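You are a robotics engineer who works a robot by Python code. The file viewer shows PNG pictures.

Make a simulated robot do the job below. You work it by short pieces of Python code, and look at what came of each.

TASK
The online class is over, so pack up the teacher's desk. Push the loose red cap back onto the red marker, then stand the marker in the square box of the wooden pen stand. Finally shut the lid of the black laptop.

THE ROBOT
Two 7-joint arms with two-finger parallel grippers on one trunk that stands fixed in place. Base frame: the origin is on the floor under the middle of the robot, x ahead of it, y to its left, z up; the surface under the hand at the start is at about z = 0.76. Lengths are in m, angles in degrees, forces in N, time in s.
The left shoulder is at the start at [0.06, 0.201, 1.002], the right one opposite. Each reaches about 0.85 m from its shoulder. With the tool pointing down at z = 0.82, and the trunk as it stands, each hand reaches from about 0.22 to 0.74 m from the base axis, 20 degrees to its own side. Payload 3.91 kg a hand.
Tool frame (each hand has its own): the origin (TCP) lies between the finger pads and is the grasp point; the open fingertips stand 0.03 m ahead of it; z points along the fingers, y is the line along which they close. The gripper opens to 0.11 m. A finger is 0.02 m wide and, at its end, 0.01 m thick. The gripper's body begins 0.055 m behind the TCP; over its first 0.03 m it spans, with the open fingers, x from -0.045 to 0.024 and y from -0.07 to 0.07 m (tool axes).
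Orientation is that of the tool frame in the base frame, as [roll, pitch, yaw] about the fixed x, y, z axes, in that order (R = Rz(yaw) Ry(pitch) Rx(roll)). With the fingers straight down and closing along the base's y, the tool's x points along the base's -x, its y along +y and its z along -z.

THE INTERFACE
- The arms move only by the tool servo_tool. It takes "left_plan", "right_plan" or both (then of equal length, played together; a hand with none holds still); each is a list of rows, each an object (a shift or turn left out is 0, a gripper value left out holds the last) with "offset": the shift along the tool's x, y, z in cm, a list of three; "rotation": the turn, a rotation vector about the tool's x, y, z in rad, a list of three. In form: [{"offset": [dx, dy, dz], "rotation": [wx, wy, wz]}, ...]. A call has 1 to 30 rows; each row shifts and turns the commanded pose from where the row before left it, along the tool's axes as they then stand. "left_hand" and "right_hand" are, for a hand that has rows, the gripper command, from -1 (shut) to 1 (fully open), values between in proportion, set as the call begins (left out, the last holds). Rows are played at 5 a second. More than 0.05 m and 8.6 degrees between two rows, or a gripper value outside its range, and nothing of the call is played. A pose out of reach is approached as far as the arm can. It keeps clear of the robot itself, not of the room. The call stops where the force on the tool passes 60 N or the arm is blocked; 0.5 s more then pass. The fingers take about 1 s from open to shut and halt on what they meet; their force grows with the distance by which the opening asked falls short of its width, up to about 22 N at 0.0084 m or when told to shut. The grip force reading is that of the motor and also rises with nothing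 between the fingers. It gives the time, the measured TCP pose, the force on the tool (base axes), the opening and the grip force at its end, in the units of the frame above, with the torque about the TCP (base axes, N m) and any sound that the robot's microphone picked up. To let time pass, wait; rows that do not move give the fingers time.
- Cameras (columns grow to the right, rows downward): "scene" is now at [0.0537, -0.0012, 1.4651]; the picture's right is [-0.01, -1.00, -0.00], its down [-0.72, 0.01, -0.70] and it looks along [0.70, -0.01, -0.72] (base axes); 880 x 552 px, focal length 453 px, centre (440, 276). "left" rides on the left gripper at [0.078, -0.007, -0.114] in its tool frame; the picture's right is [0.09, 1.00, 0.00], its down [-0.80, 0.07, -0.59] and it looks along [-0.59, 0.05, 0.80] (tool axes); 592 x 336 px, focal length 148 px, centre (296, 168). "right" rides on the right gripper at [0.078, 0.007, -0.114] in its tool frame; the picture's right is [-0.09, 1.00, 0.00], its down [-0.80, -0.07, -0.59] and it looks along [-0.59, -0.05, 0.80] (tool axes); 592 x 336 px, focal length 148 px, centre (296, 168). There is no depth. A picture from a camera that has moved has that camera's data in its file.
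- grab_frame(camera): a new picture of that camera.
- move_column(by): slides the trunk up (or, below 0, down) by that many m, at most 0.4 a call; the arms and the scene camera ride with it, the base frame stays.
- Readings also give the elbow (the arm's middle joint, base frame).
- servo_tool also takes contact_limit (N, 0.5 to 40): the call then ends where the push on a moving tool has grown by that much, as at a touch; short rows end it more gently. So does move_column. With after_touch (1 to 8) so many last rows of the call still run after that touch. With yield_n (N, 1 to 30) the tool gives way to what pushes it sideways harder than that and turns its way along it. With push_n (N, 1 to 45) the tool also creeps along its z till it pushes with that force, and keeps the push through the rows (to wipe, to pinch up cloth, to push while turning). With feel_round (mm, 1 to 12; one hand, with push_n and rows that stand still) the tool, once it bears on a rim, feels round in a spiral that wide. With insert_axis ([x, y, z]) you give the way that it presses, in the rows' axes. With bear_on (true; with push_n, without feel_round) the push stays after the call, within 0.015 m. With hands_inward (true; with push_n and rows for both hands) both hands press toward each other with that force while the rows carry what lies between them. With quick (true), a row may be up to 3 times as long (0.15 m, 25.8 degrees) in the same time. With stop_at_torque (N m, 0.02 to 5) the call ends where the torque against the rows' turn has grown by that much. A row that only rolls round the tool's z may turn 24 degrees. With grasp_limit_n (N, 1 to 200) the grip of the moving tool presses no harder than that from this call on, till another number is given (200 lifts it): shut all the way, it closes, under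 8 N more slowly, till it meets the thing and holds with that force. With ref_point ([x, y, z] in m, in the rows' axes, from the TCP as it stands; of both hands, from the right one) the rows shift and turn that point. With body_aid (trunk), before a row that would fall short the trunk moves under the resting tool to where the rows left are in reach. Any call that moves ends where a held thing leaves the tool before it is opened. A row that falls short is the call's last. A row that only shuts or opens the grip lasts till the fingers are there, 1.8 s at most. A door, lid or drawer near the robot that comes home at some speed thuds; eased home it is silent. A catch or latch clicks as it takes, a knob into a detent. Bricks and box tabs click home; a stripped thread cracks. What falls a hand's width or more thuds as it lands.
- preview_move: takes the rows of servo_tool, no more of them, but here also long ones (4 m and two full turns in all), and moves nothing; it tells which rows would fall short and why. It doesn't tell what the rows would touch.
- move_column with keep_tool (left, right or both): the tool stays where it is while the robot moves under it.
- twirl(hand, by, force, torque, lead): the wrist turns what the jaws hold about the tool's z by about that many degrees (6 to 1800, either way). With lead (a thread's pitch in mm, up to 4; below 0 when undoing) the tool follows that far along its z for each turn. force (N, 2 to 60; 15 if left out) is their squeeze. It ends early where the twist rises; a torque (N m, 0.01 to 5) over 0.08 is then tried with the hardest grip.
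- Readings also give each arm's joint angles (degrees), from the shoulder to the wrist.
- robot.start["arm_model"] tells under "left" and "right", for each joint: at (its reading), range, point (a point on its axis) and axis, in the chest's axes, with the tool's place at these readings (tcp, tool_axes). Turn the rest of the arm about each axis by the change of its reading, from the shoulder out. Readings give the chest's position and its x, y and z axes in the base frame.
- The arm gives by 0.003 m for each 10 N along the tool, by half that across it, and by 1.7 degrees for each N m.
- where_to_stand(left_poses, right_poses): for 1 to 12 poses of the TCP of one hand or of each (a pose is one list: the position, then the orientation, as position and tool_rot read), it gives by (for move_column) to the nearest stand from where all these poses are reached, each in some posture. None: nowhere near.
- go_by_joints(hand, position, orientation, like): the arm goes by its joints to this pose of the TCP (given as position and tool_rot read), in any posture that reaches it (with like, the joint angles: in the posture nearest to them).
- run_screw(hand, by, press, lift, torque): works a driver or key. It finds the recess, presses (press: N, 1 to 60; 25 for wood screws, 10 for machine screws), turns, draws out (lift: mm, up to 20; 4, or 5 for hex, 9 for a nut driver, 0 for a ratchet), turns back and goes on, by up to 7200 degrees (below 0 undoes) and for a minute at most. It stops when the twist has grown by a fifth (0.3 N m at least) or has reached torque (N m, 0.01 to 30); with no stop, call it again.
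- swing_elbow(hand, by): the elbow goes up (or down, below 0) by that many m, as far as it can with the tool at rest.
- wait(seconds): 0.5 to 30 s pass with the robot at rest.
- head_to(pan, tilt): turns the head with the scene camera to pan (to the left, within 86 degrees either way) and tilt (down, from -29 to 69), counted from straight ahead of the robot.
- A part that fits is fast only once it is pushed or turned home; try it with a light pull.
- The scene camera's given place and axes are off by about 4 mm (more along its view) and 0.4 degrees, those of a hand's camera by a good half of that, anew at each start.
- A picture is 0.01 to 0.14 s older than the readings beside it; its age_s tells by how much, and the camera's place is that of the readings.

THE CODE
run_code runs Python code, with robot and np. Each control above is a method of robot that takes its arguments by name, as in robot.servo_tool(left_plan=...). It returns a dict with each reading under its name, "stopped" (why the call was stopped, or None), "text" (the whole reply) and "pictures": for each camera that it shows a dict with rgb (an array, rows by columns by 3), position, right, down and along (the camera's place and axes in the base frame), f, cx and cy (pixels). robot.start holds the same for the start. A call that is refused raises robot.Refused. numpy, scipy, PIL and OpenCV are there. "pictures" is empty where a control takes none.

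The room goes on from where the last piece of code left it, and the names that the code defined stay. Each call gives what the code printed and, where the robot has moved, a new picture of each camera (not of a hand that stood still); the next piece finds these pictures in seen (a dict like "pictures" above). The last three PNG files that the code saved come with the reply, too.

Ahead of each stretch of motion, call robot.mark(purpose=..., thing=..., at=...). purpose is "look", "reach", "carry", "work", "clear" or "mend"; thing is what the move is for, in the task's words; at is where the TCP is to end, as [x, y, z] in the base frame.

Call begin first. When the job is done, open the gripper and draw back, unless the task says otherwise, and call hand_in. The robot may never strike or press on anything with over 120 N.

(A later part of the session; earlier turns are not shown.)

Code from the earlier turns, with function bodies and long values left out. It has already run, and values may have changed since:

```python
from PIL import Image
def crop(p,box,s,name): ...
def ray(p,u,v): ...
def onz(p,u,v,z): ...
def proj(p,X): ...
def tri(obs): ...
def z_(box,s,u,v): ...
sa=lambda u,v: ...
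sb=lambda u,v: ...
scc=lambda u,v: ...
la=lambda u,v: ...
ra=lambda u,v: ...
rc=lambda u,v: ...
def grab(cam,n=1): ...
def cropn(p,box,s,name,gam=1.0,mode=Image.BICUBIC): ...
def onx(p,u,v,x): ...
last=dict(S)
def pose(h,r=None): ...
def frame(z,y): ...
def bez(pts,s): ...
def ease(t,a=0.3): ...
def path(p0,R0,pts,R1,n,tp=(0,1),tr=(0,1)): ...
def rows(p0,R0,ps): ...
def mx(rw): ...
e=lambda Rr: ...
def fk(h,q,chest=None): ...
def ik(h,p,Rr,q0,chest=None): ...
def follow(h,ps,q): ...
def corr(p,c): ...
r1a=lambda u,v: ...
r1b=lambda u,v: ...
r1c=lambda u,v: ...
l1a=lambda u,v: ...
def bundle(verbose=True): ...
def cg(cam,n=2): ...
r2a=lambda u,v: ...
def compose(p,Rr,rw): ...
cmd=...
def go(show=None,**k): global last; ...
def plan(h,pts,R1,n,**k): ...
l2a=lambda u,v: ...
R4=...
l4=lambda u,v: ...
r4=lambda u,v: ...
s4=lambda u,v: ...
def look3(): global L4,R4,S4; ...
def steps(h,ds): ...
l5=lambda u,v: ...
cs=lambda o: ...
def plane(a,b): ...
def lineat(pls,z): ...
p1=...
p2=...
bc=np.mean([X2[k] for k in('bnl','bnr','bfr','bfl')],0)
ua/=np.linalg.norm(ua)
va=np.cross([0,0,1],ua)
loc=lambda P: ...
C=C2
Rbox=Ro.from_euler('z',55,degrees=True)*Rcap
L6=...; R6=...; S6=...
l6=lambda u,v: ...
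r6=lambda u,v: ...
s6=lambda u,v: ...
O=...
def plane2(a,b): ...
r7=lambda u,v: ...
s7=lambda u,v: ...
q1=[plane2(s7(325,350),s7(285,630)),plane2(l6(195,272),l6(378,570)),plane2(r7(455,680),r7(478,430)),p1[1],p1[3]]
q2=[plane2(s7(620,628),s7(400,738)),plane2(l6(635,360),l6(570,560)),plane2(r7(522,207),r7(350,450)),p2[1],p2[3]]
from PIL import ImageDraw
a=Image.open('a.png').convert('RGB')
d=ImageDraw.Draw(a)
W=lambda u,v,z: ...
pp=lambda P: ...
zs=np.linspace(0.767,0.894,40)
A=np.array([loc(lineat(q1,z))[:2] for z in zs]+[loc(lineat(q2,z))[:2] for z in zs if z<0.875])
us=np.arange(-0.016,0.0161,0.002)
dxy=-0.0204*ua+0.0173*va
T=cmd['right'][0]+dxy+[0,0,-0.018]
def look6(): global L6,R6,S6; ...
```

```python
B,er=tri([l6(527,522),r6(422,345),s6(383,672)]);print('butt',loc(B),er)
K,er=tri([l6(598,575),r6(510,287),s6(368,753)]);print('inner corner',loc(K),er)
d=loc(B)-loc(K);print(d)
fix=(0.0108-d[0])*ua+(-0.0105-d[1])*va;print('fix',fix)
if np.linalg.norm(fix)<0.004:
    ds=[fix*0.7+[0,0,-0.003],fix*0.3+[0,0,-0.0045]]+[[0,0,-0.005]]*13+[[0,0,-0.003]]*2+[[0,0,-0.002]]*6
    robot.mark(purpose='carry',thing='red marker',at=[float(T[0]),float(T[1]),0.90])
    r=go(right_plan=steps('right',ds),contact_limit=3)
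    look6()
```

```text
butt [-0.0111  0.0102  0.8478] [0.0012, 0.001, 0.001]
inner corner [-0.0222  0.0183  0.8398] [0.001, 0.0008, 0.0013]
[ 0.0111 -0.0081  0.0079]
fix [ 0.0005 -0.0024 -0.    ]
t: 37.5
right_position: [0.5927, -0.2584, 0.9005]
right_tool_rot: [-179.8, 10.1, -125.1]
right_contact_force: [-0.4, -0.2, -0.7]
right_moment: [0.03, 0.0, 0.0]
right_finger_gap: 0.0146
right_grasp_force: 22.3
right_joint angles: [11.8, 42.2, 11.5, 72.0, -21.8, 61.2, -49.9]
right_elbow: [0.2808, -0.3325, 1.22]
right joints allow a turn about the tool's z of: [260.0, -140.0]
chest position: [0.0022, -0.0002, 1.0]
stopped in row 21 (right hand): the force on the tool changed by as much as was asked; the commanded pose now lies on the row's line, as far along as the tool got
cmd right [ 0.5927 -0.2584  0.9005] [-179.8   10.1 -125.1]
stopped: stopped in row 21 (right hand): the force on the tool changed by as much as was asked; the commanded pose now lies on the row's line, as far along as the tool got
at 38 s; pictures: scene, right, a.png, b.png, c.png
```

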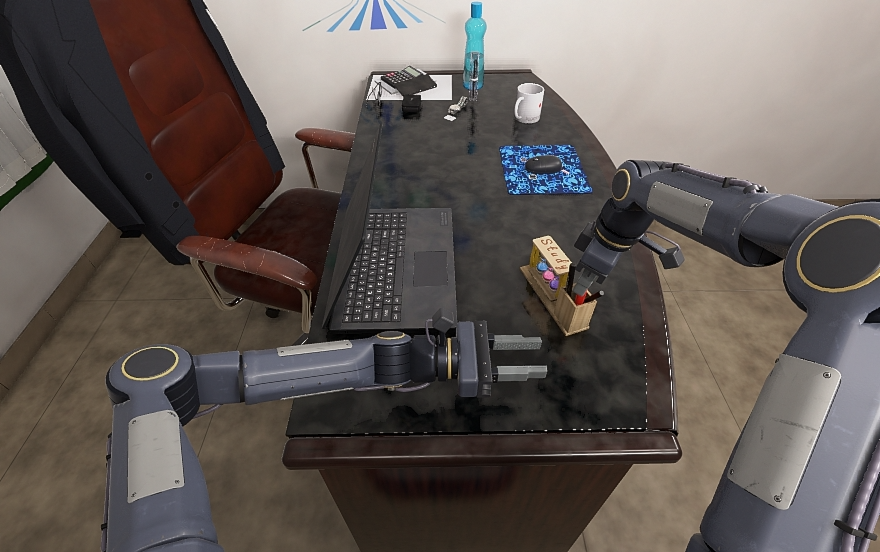

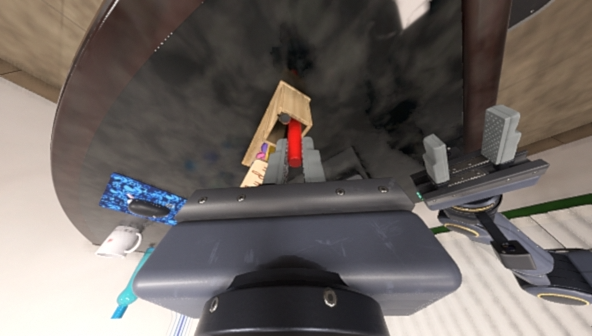

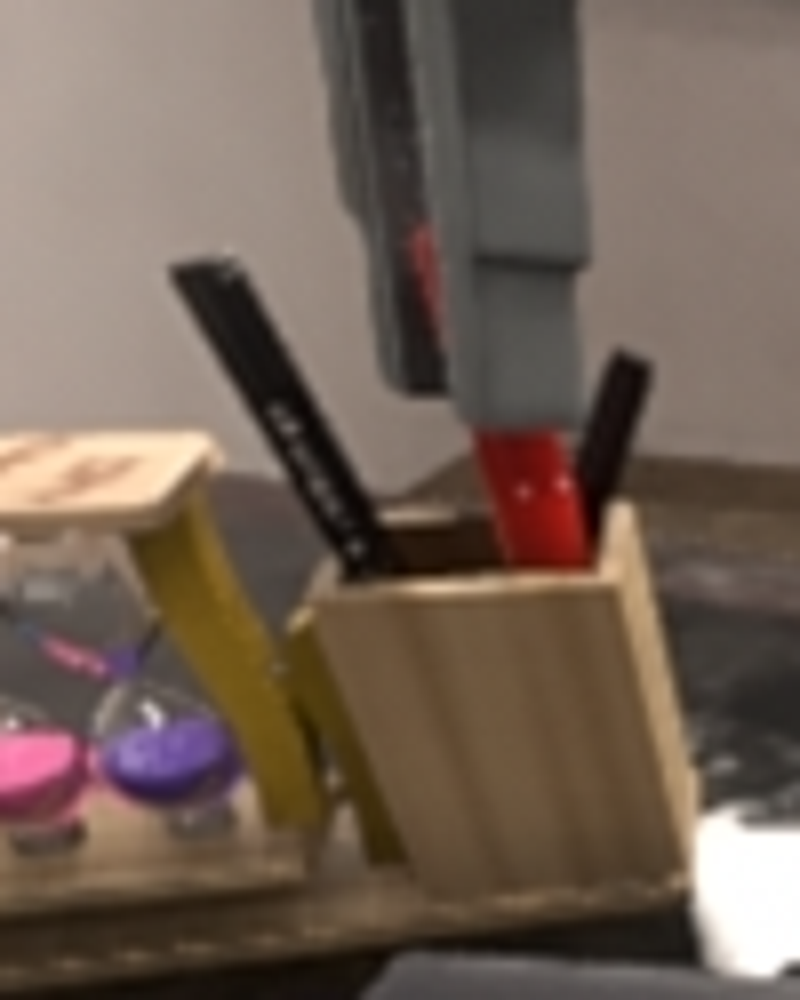

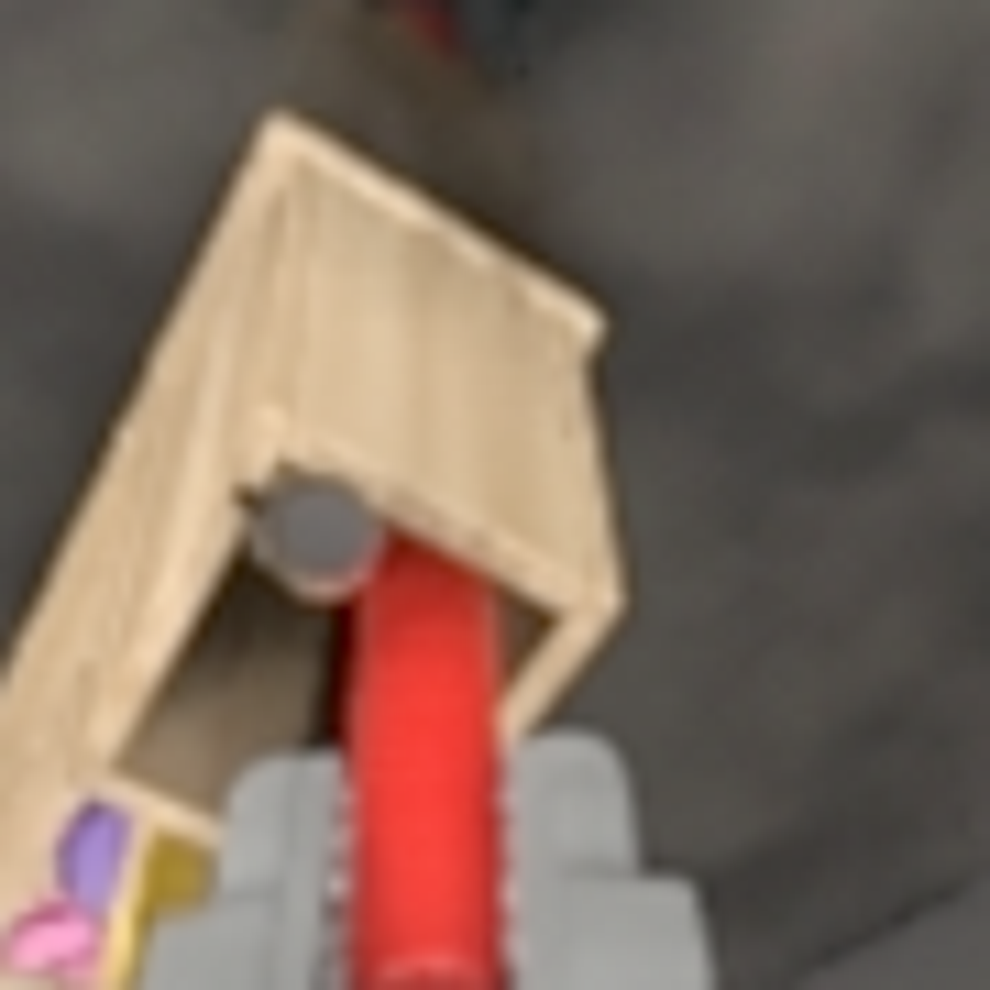

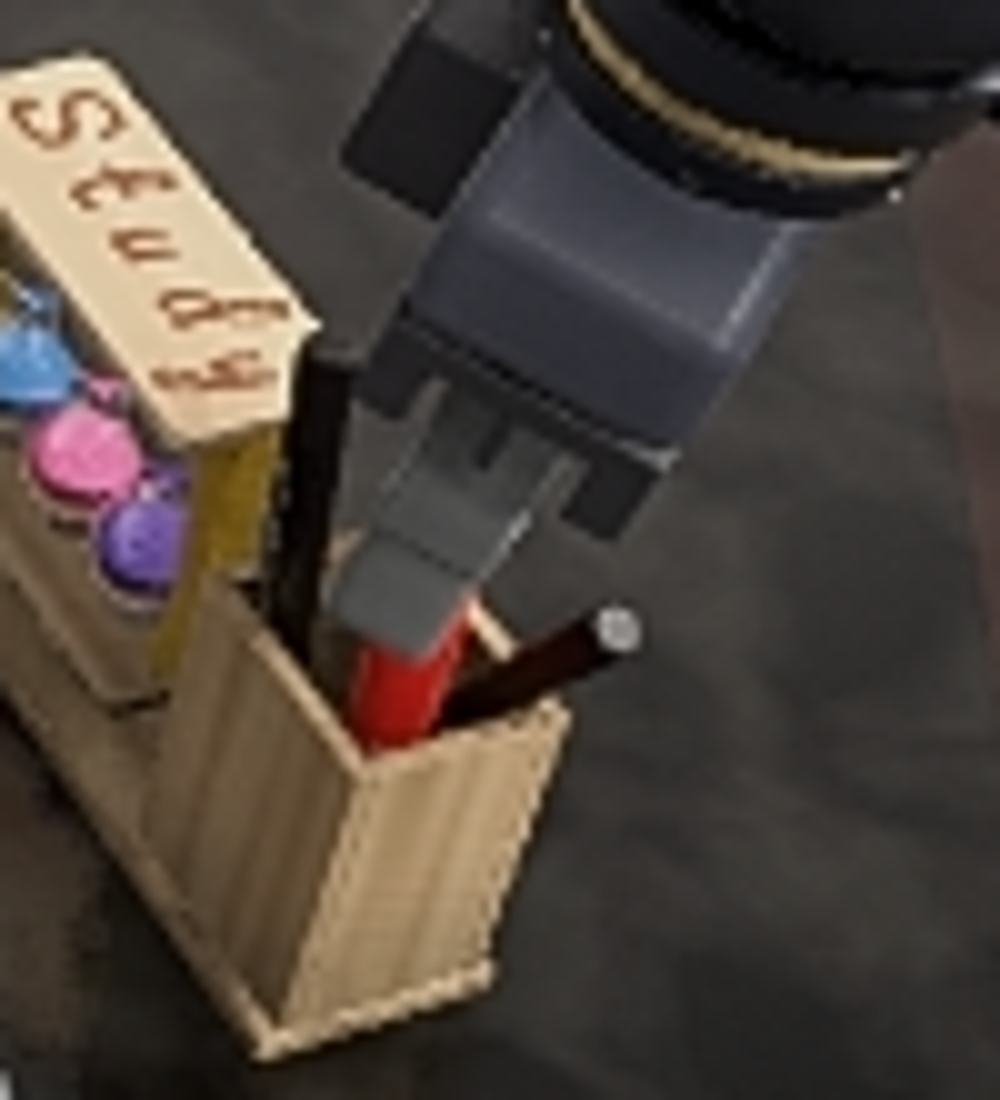

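```python
S7=cg('scene',5)
cropn(S7,(310,110,470,345),5,'a.png',0.55)
R4c=corr(R4['raw'],C['right'])
cropn(R4c,(400,150,550,290),7,'b.png',0.55)
def lidpt(th,r,t,x,H=(0.206,0.776)):
    th=np.radians(th);return np.array([x,H[0]-r*np.cos(th)+t*np.sin(th),H[1]+r*np.sin(th)+t*np.cos(th)])
for nm,pic,o,s in(('a.png',S7,(310,110),5),('b.png',R4c,(400,150),7)):
    a=Image.open(nm).convert('RGB');d=ImageDraw.Draw(a)
    for x in(0.587,0.96):
        for r_ in(0,0.243):
            for t_ in(0,0.007):
                q=(proj(pic,lidpt(66,r_,t_,x))-o)*s;d.ellipse([q[0]-2,q[1]-2,q[0]+2,q[1]+2],fill='lime' if t_ else 'red')
    a.save(nm)
```

```text
at 38 s; pictures: a.png, b.png
```

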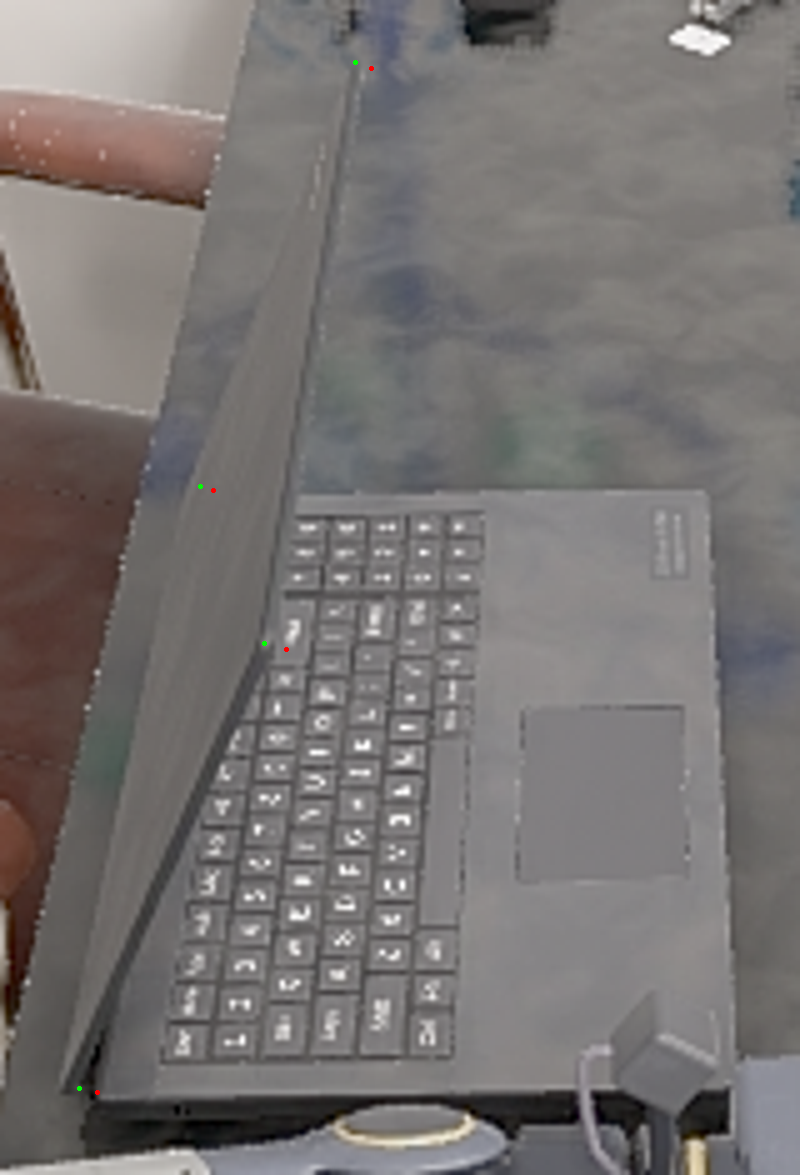

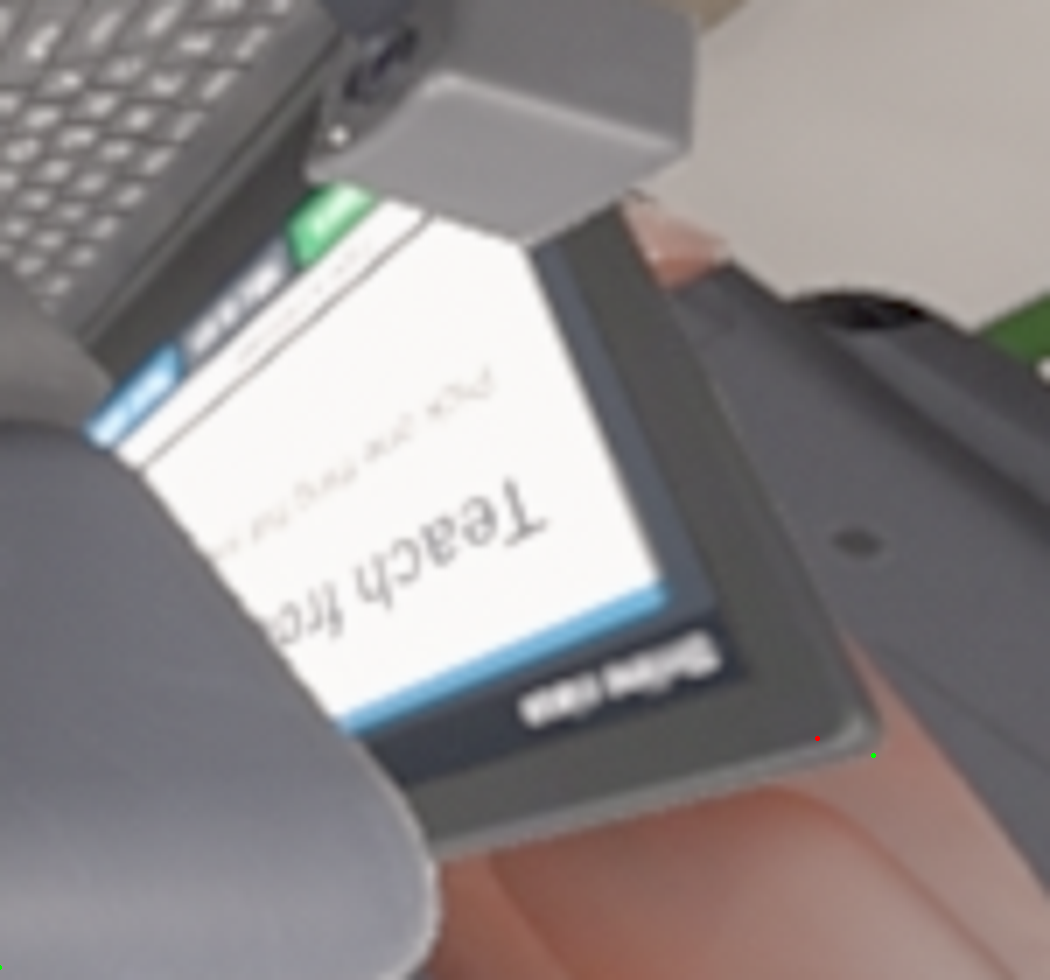

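```python
H=(0.208,0.775);RC=0.205;XC=0.72;TT=0.011
def lidpose(th,a=30):
    t_=np.radians(th);n=np.array([0,np.sin(t_),np.cos(t_)]);rad=np.array([0,-np.cos(t_),np.sin(t_)])
    z=-n*np.cos(np.radians(a))+np.array([1,0,0])*np.sin(np.radians(a))
    Rr=frame(z,np.cross(z,rad))
    return lidpt(th,RC,TT,XC,H)-Rr.apply([0,0.009,0.03]),Rr
pA,RA=lidpose(72)
psL=path(*cmd['left'],[[0.44,0.10,0.90],[0.52,0.24,1.0],pA],RA,18,tr=(0.15,1))
hp=[[x,y,z] for x in(-.01,.01) for y in(-.025,.025) for z in(0.03,0,-.03)]+[[x,y,z] for x in(-.045,0,.024) for y in(-.075,0,.075) for z in(-.055,-.11)]+[[x,y,z] for x in(.06,.1) for y in(-.03,.02) for z in(-.09,-.14)]
LP=np.array([lidpt(65,r_,t_,x,H) for r_ in np.linspace(0,.245,30) for t_ in(0.003,0.011) for x in np.linspace(.585,.96,50)])
from scipy.spatial import cKDTree
kd=cKDTree(LP)
for p,Rr in psL: print(p,round(kd.query(p+Rr.apply(hp))[0].min(),3))
q=follow('left',psL,last['left_joint angles'])
for th in(55,40,25,10,0): q=follow('left',[lidpose(th+7),lidpose(th)],q)
c=cmd['right'][0]
TR=np.array([0.52,-0.29,1.03])
rr=plan('right',[c+[-0.003,-0.004,0.08],c+[-0.02,-0.01,0.12],TR],cmd['right'][1],18,tp=(0,0.6))
rl=rows(*cmd['left'],psL);print(mx(rl),mx(rr))
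arc=rows(pA,RA,[lidpose(th) for th in np.linspace(64,-2,10)])
print(robot.preview_move(left_plan=rl+arc,right_plan=rr+[{}]*10)['text'])
```

```text
[ 0.4518 -0.1289  0.8726] 0.143
[ 0.4512 -0.1136  0.8747] 0.134
[ 0.4508 -0.0888  0.8784] 0.12
[ 0.4516 -0.0555  0.8846] 0.104
[ 0.4548 -0.0152  0.8935] 0.072
[0.4619 0.0287 0.9054] 0.055
[0.4727 0.0687 0.9183] 0.044
[0.4872 0.1038 0.9315] 0.032
[0.5056 0.1338 0.9443] 0.047
[0.5278 0.1582 0.9564] 0.026
[0.554  0.1769 0.967 ] 0.019
[0.5842 0.1895 0.9756] 0.024
[0.6178 0.1957 0.9816] 0.027
[0.6494 0.1959 0.9843] 0.028
[0.676  0.1927 0.9847] 0.025
[0.6961 0.1885 0.984 ] 0.021
[0.7086 0.1853 0.9831] 0.017
[0.7128 0.1841 0.9828] 0.016
left [33. 61. 45. 57. 19. 47. 79.] 0.0 elbow [0.3095 0.407  1.1005] wrist [0.6102 0.3529 1.0377]
left [21. 56. 34. 62. 10. 38. 86.] 0.01 elbow [0.3216 0.3587 1.1467] wrist [0.6102 0.2698 1.0685]
left [ 6. 55. 20. 63.  1. 33. 96.] 0.02 elbow [0.3341 0.2974 1.1742] wrist [0.6102 0.1917 1.0745]
left [ -8.  58.   4.  61.  -8.  31. 107.] 0.02 elbow [0.3445 0.223  1.1826] wrist [0.6102 0.1147 1.0601]
left [-20.  66. -10.  57. -16.  32. 117.] 0.02 elbow [0.3504 0.1463 1.1655] wrist [0.6102 0.0441 1.0262]
left [-26.  74. -18.  52. -20.  35. 123.] 0.01 elbow [0.352  0.101  1.1392] wrist [0.6102 0.003  0.994 ]
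(np.float64(4.6), np.float64(3.26)) (np.float64(2.44), np.float64(0.0))
every row is in reach
at 38 s; pictures: scene
```

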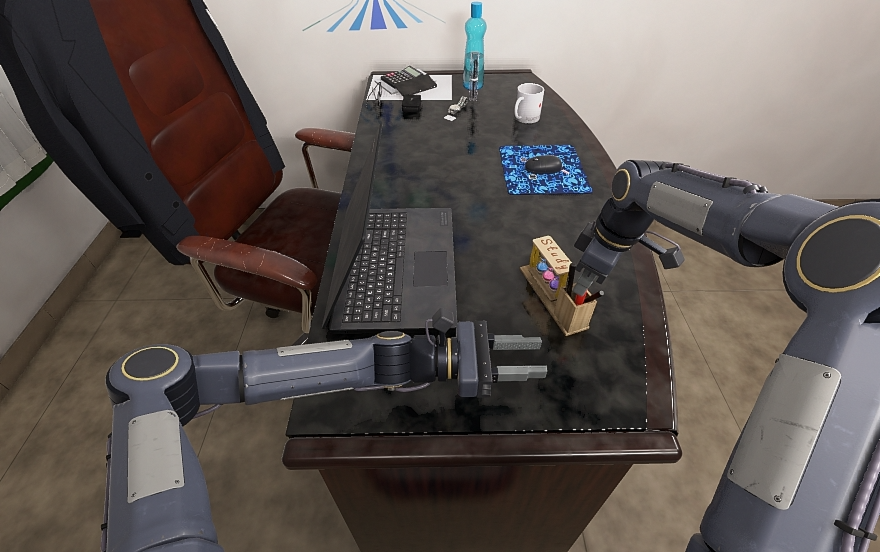

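```python
psL=path(*cmd['left'],[[0.42,0.11,0.90],[0.50,0.28,1.02],pA],RA,19,tr=(0.15,1))
print([round(kd.query(p+Rr.apply(hp))[0].min(),3) for p,Rr in psL])
rl=rows(*cmd['left'],psL)
rr=plan('right',[c+[-0.003,-0.004,0.08],c+[-0.02,-0.01,0.12],TR],cmd['right'][1],19,tp=(0,0.6))
print(mx(rl));pv=robot.preview_move(left_plan=rl,right_plan=rr)['text'];print(pv)
if pv.startswith('every'):
    robot.mark(purpose='clear',thing='red marker',at=[float(x) for x in TR])
    r=go(right_plan=[{}],right_hand=-0.3)
    if r['right_finger_gap']>0.03:
        robot.mark(purpose='reach',thing='lid of the black laptop',at=[float(x) for x in pA])
        r=go(left_plan=rl,right_plan=rr,left_hand=-1)
        S7=cg('scene',3);cropn(S7,(520,225,630,345),8,'a.png')
```

```text
[np.float64(0.144), np.float64(0.136), np.float64(0.124), np.float64(0.11), np.float64(0.083), np.float64(0.067), np.float64(0.06), np.float64(0.051), np.float64(0.06), np.float64(0.053), np.float64(0.04), np.float64(0.047), np.float64(0.044), np.float64(0.044), np.float64(0.039), np.float64(0.031), np.float64(0.024), np.float64(0.018), np.float64(0.016)]
(np.float64(4.62), np.float64(3.09))
every row is in reach
t: 38.2
right_position: [0.5926, -0.2579, 0.9006]
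right_tool_rot: [-179.9, 10.1, -125.1]
right_contact_force: [0.5, -0.8, -0.4]
right_mean force: [0.24, -0.04, 0.13]
right_moment: [-0.01, -0.02, 0.0]
right_finger_gap: 0.0388
right_grasp_force: 0.1
right_joint angles: [11.7, 42.3, 11.5, 72.0, -21.8, 61.2, -49.9]
right_elbow: [0.2825, -0.3326, 1.2178]
right joints allow a turn about the tool's z of: [260.0, -140.0]
chest position: [0.0022, -0.0001, 1.0]
cmd right [ 0.5927 -0.2584  0.9005] [-179.8   10.1 -125.1]
stopped: None 

t: 42.4
left_position: [0.7139, 0.1839, 0.9847]
left_tool_rot: [-150.7, -71.8, -89.7]
left_contact_force: [-0.7, 0.3, 0.6]
left_moment: [0.02, 0.01, 0.01]
left_finger_gap: 0.0
left_grasp_force: 17.2
left_joint angles: [31.8, 60.2, 44.2, 56.5, 20.1, 48.1, 79.2]
left_elbow: [0.3101, 0.3999, 1.1035]
right_position: [0.5208, -0.2888, 1.0291]
right_tool_rot: [-179.9, 10.1, -125.1]
right_contact_force: [-0.3, 0.1, -0.1]
right_moment: [0.0, -0.03, -0.02]
right_finger_gap: 0.0388
right_grasp_force: 0.0
right_joint angles: [13.2, 23.1, 13.2, 77.1, -17.4, 74.6, -53.5]
right_elbow: [0.1855, -0.3369, 1.2802]
left joints allow a turn about the tool's z of: [290.0, -100.0]
right joints allow a turn about the tool's z of: [240.0, -130.0]
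chest position: [0.0032, -0.0001, 0.9994]
cmd left [0.7128 0.1841 0.9828] [-150.  -72.  -90.]
cmd right [ 0.52 -0.29  1.03] [-179.8   10.1 -125.1]
stopped: None
at 42 s; pictures: scene, right, left, a.png
```

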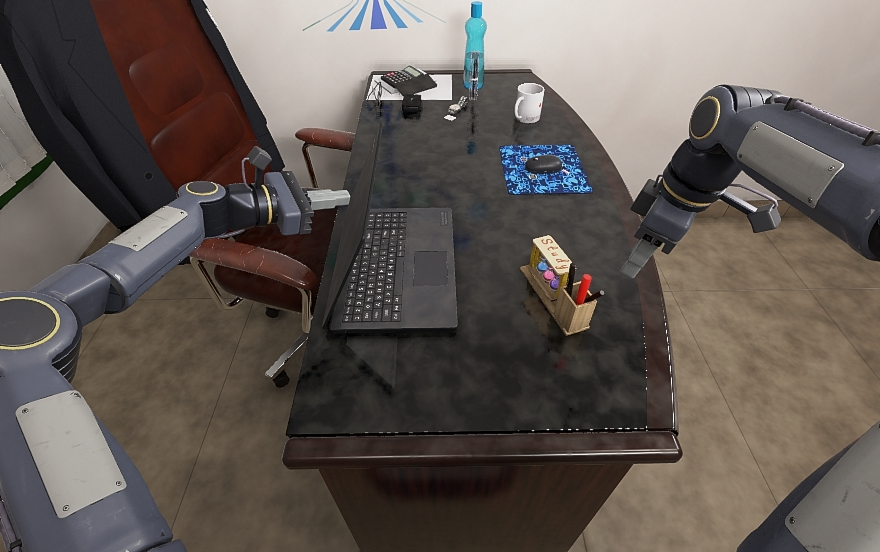

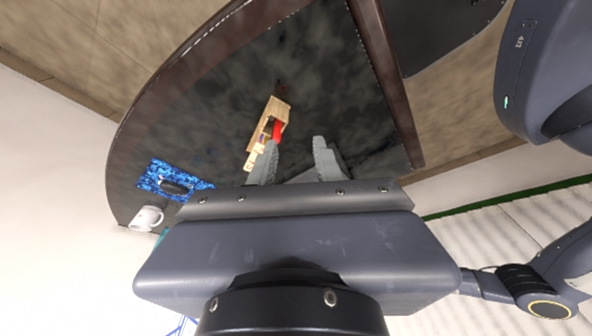

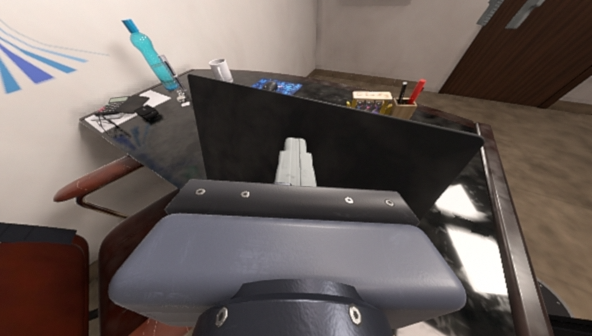

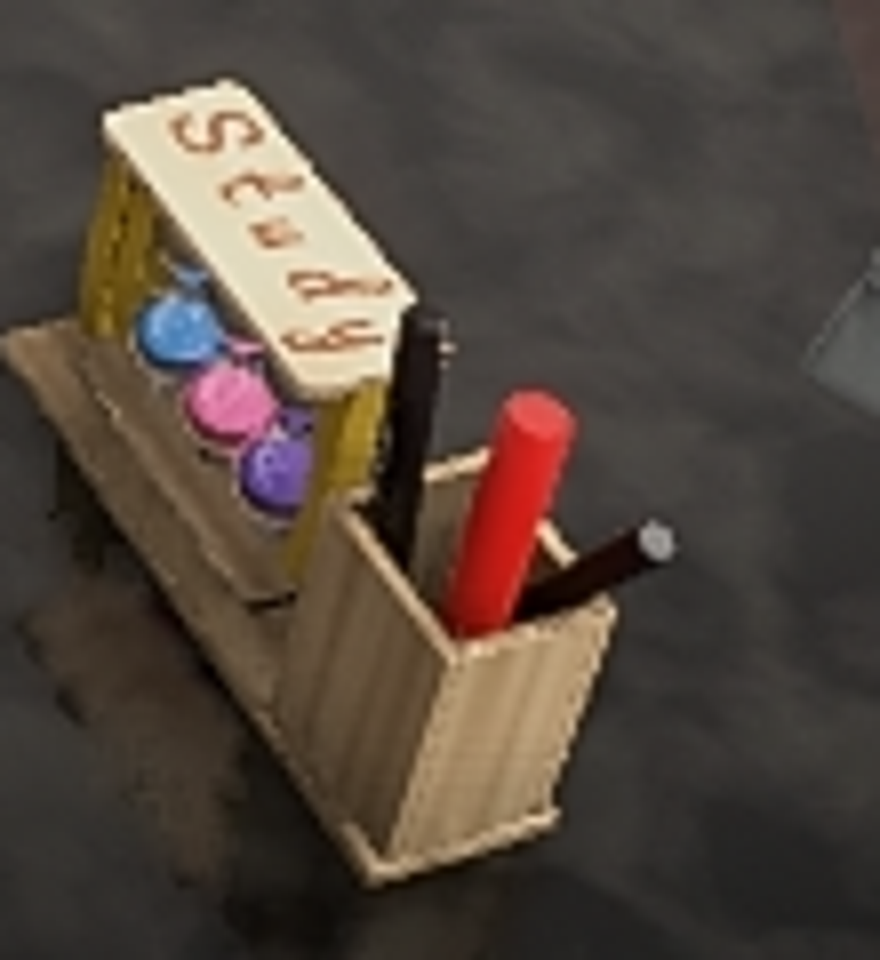

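```python
robot.mark(purpose='work',thing='lid of the black laptop',at=[float(x) for x in lidpose(0)[0]])
r=go(left_plan=rows(*cmd['left'],[lidpose(th) for th in(70,68,66,64,62,59.5,56.5,53.5,51,49.5)]))
S8=cg('scene',3);cropn(S8,(310,110,470,345),4,'a.png',0.55)
```

```text
t: 44.8
left_position: [0.7148, 0.1061, 0.9584]
left_tool_rot: [-150.3, -49.3, -89.9]
left_contact_force: [-0.2, 1.4, 1.2]
left_moment: [0.01, -0.02, 0.02]
left_finger_gap: 0.0
left_grasp_force: 17.4
left_joint angles: [15.8, 54.6, 29.9, 62.5, 5.7, 35.8, 89.9]
left_elbow: [0.3228, 0.3395, 1.1607]
left joints allow a turn about the tool's z of: [300.0, -100.0]
chest position: [0.0021, -0.0005, 1.0011]
cmd left [0.7128 0.1064 0.9578] [-150.   -49.5  -90. ]
stopped: None
at 45 s; pictures: scene, left, a.png
```

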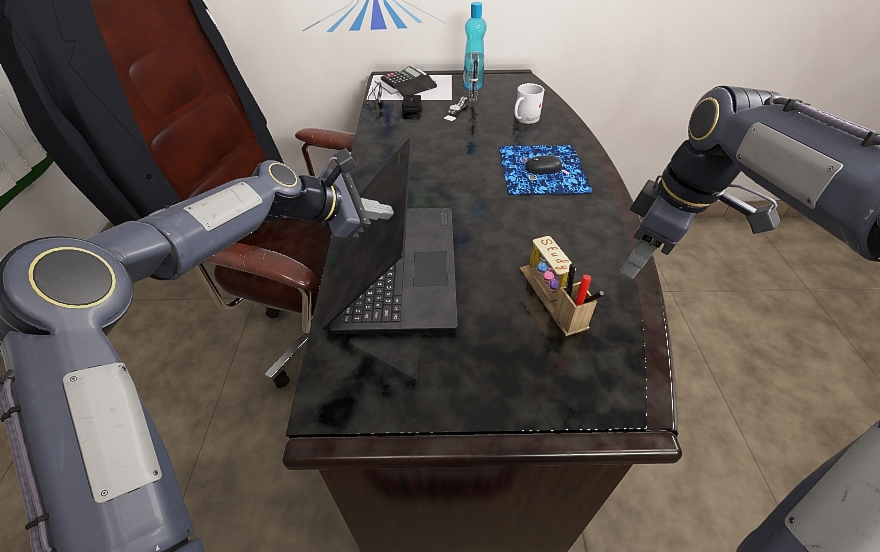

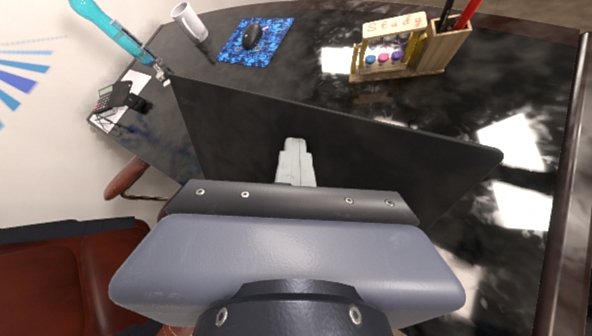

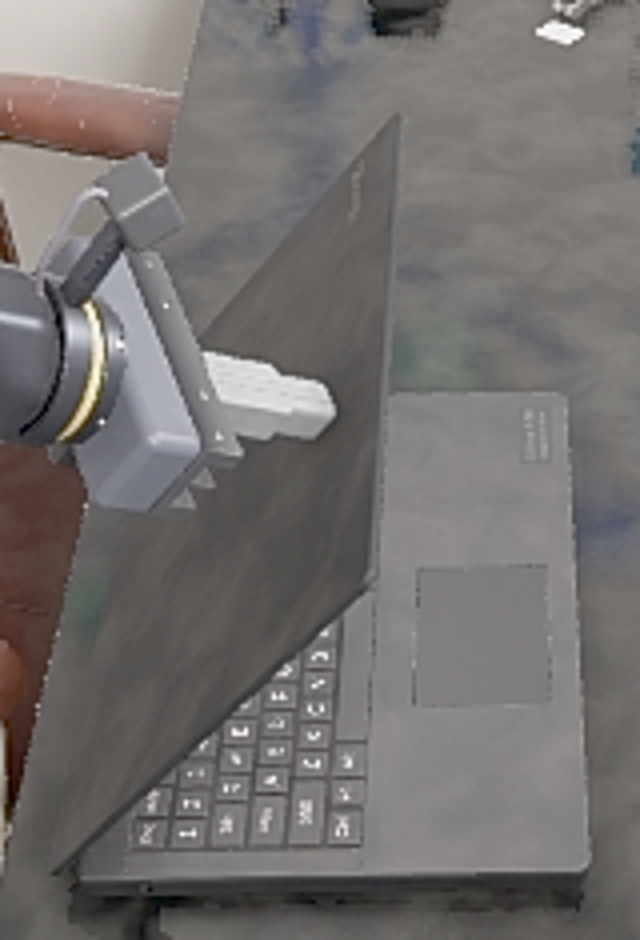

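```python
ths=[48,45,41,37,33,29,25,21,17.5,14.5,12,10,8,6.5,5]
r=go(left_plan=rows(*cmd['left'],[lidpose(th) for th in ths]))
if not r['stopped'] and np.linalg.norm(r['left_contact_force'])<6:
    r=go(left_plan=rows(*cmd['left'],[lidpose(th) for th in np.arange(4.3,-3,-0.6)]),contact_limit=6)
S8=cg('scene',3);cropn(S8,(310,190,480,350),6,'a.png',0.55)
```

```text
t: 48.5
left_position: [0.711, 0.0086, 0.833]
left_tool_rot: [-150.2, -4.7, -90.2]
left_contact_force: [-0.4, -0.4, 0.9]
left_moment: [-0.02, 0.02, 0.01]
left_finger_gap: 0.0
left_grasp_force: 17.1
left_joint angles: [-23.8, 69.2, -14.5, 55.5, -17.7, 33.1, 120.0]
left_elbow: [0.3495, 0.1244, 1.1585]
left joints allow a turn about the tool's z of: [310.0, -80.0]
chest position: [0.002, -0.0005, 1.002]
cmd left [0.7128 0.0074 0.8342] [-150.   -5.  -90.]
stopped: None 

t: 51.3
left_position: [0.712, 0.0027, 0.8141]
left_tool_rot: [-149.9, 1.3, -90.1]
left_contact_force: [-1.4, 0.7, 1.4]
left_moment: [0.0, -0.05, 0.02]
left_finger_gap: 0.0
left_grasp_force: 17.1
left_joint angles: [-27.1, 73.6, -19.4, 52.6, -19.7, 35.0, 123.3]
left_elbow: [0.3497, 0.0957, 1.1431]
left joints allow a turn about the tool's z of: [310.0, -80.0]
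chest position: [0.0019, -0.0006, 1.002]
stopped in row 11 (left hand): the force on the tool changed by as much as was asked; the commanded pose now lies on the row's line, as far along as the tool got
cmd left [0.712  0.0027 0.8141] [-149.9    1.3  -90.1]
stopped: stopped in row 11 (left hand): the force on the tool changed by as much as was asked; the commanded pose now lies on the row's line, as far along as the tool got
at 51 s; pictures: scene, left, a.png
```

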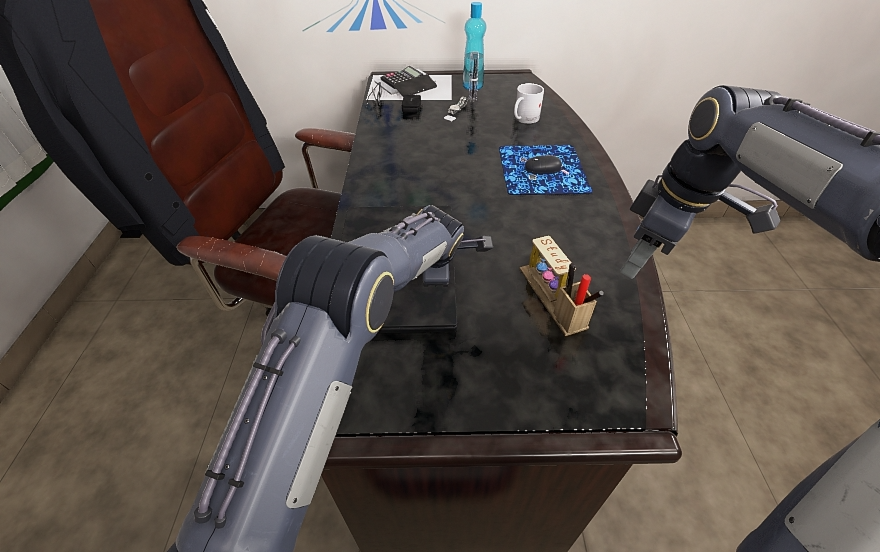

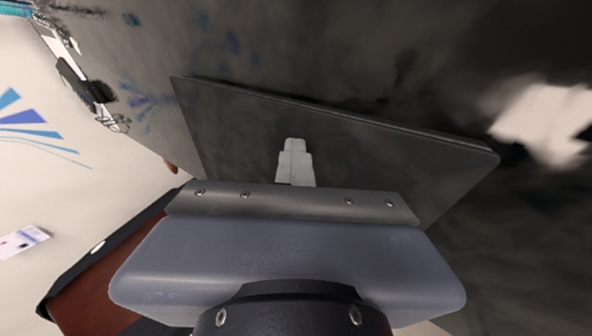

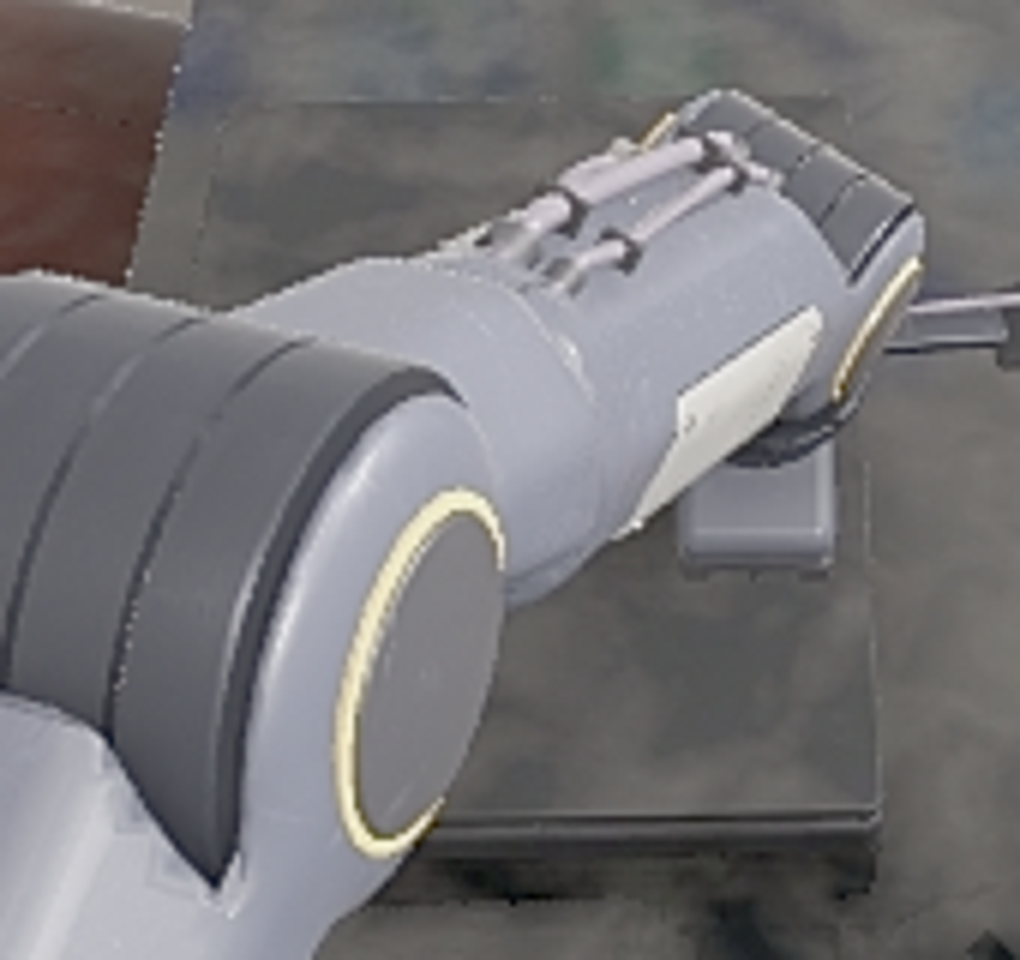

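```python
c,Rc=cmd['left']
TE=np.array([0.54,0.20,1.03])
ss=[0.035,0.10,0.19,0.30,0.41,0.52,0.62,0.72,0.81,0.89,0.95,0.985,1]
rl=rows(c,Rc,[(bez([c,c+[-0.02,0,0.10],[0.60,0.11,1.0],TE],s),Rc) for s in ss])
print(mx(rl));pv=robot.preview_move(left_plan=rl)['text'];print(pv)
if pv.startswith('every'):
    robot.mark(purpose='clear',thing='lid of the black laptop',at=[float(x) for x in TE])
    r=go(left_plan=rl,left_hand=1,show=True)
    S9=cg('scene',5);cropn(S9,(310,190,480,350),6,'a.png',0.55);cropn(S9,(520,225,630,345),8,'b.png')
    L9=cg('left',4);cropn(L9,(100,20,400,200),4,'c.png',0.6)
```

```text
(np.float64(4.11), np.float64(0.0))
every row is in reach
t: 54.4
left_position: [0.5388, 0.2006, 1.0304]
left_tool_rot: [-150.1, 1.2, -90.2]
left_contact_force: [0.4, 0.3, -0.2]
left_moment: [0.0, -0.06, 0.01]
left_finger_gap: 0.1096
left_grasp_force: 0.0
left_joint angles: [-31.8, 18.3, -25.6, 97.7, -23.8, 40.0, 108.1]
left_elbow: [0.1522, 0.2611, 1.3217]
right_position: [0.5214, -0.2896, 1.029]
right_tool_rot: [-179.9, 10.1, -125.1]
right_contact_force: [-1.3, -1.3, -0.3]
right_moment: [-0.02, 0.01, 0.0]
right_finger_gap: 0.0388
right_grasp_force: 0.1
right_joint angles: [13.2, 23.4, 13.2, 77.0, -17.4, 74.5, -53.4]
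right_elbow: [0.1887, -0.3365, 1.2834]
left joints allow a turn about the tool's z of: [300.0, -130.0]
chest position: [0.0023, -0.0002, 1.0011]
cmd left [0.54 0.2  1.03] [-149.9    1.3  -90.1]
stopped: None
at 54 s; pictures: scene, left, a.png, b.png, c.png
```

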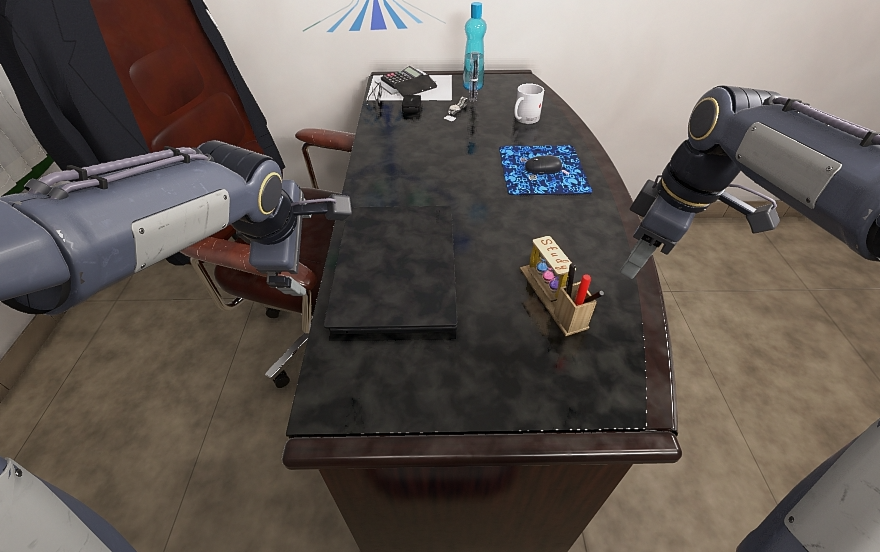

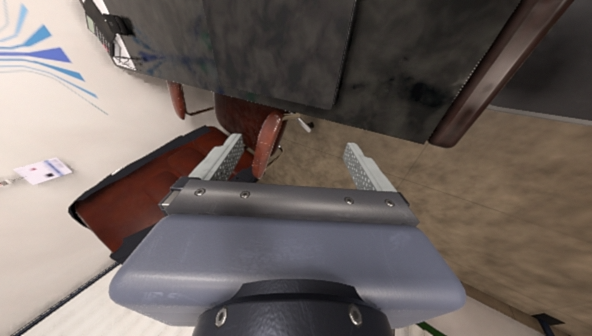

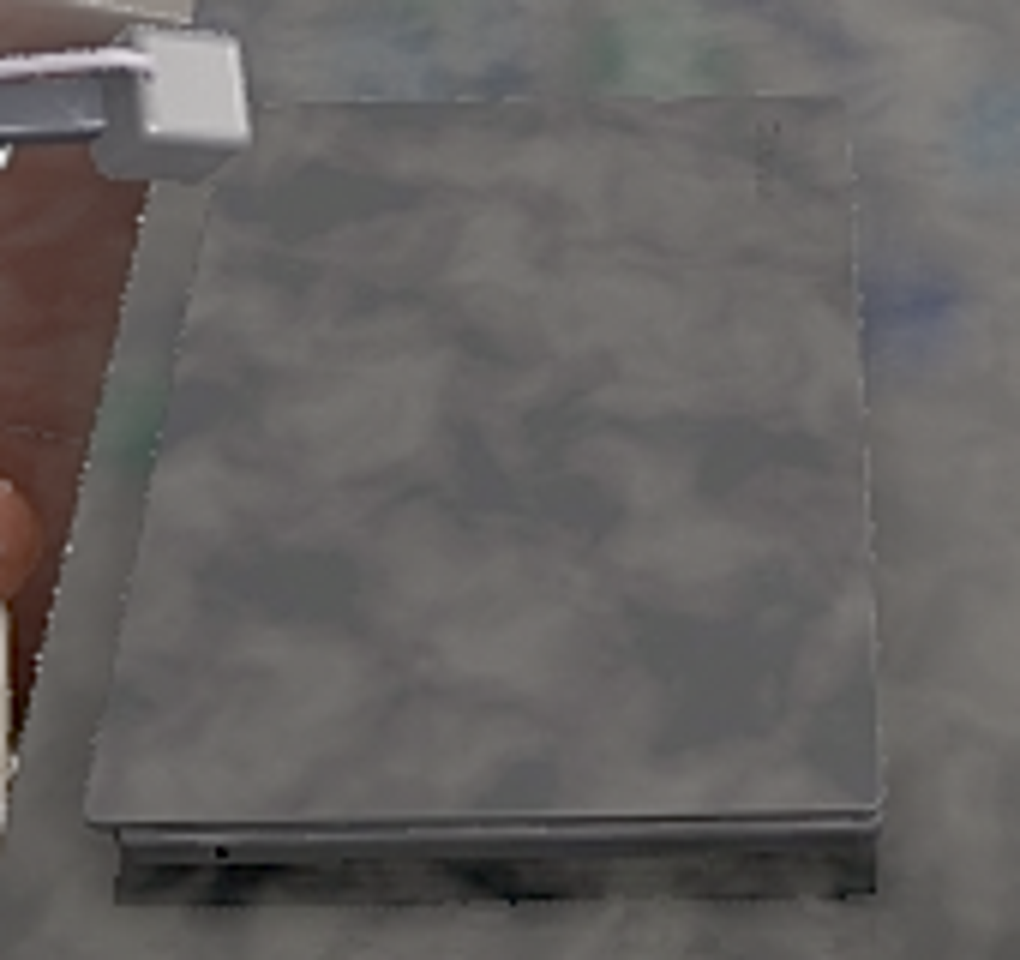

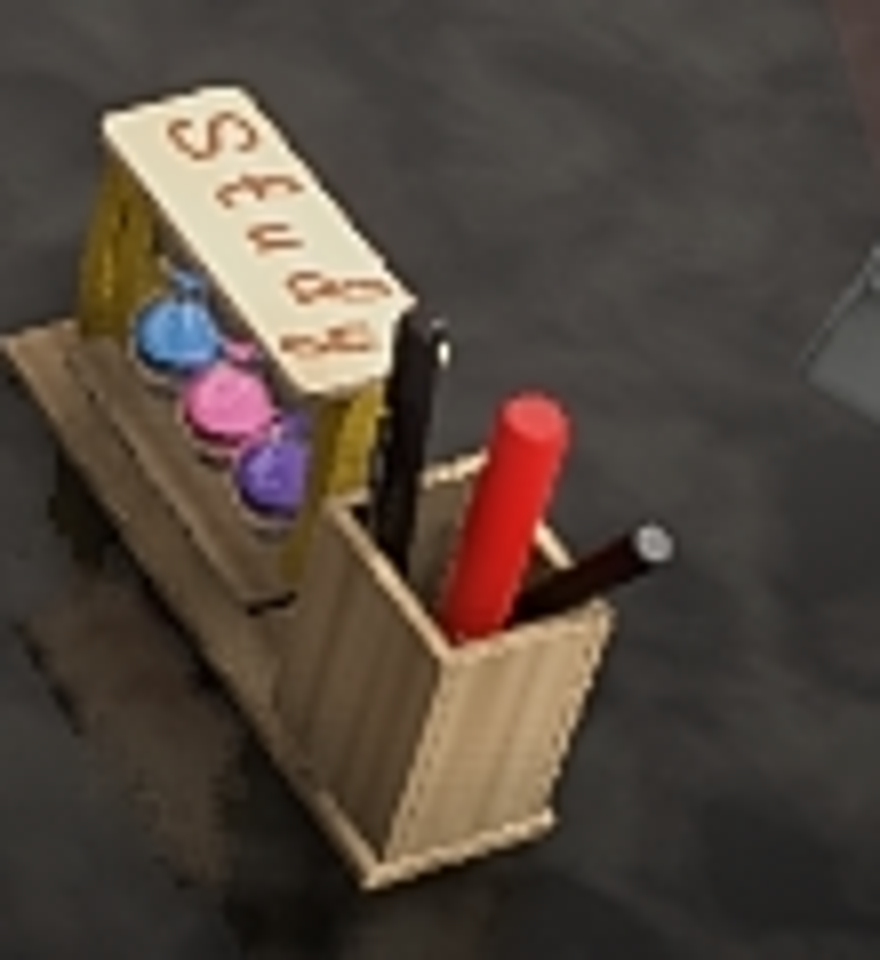

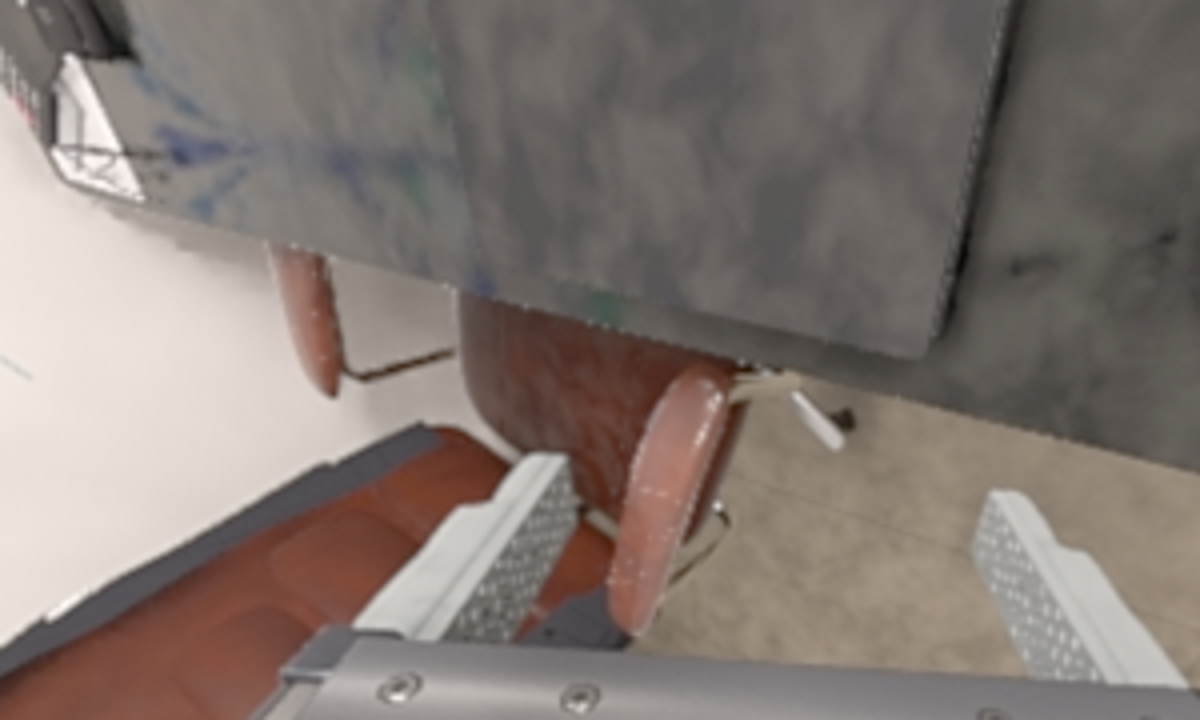

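Request:
hand_in()

```text
Handed in.
```

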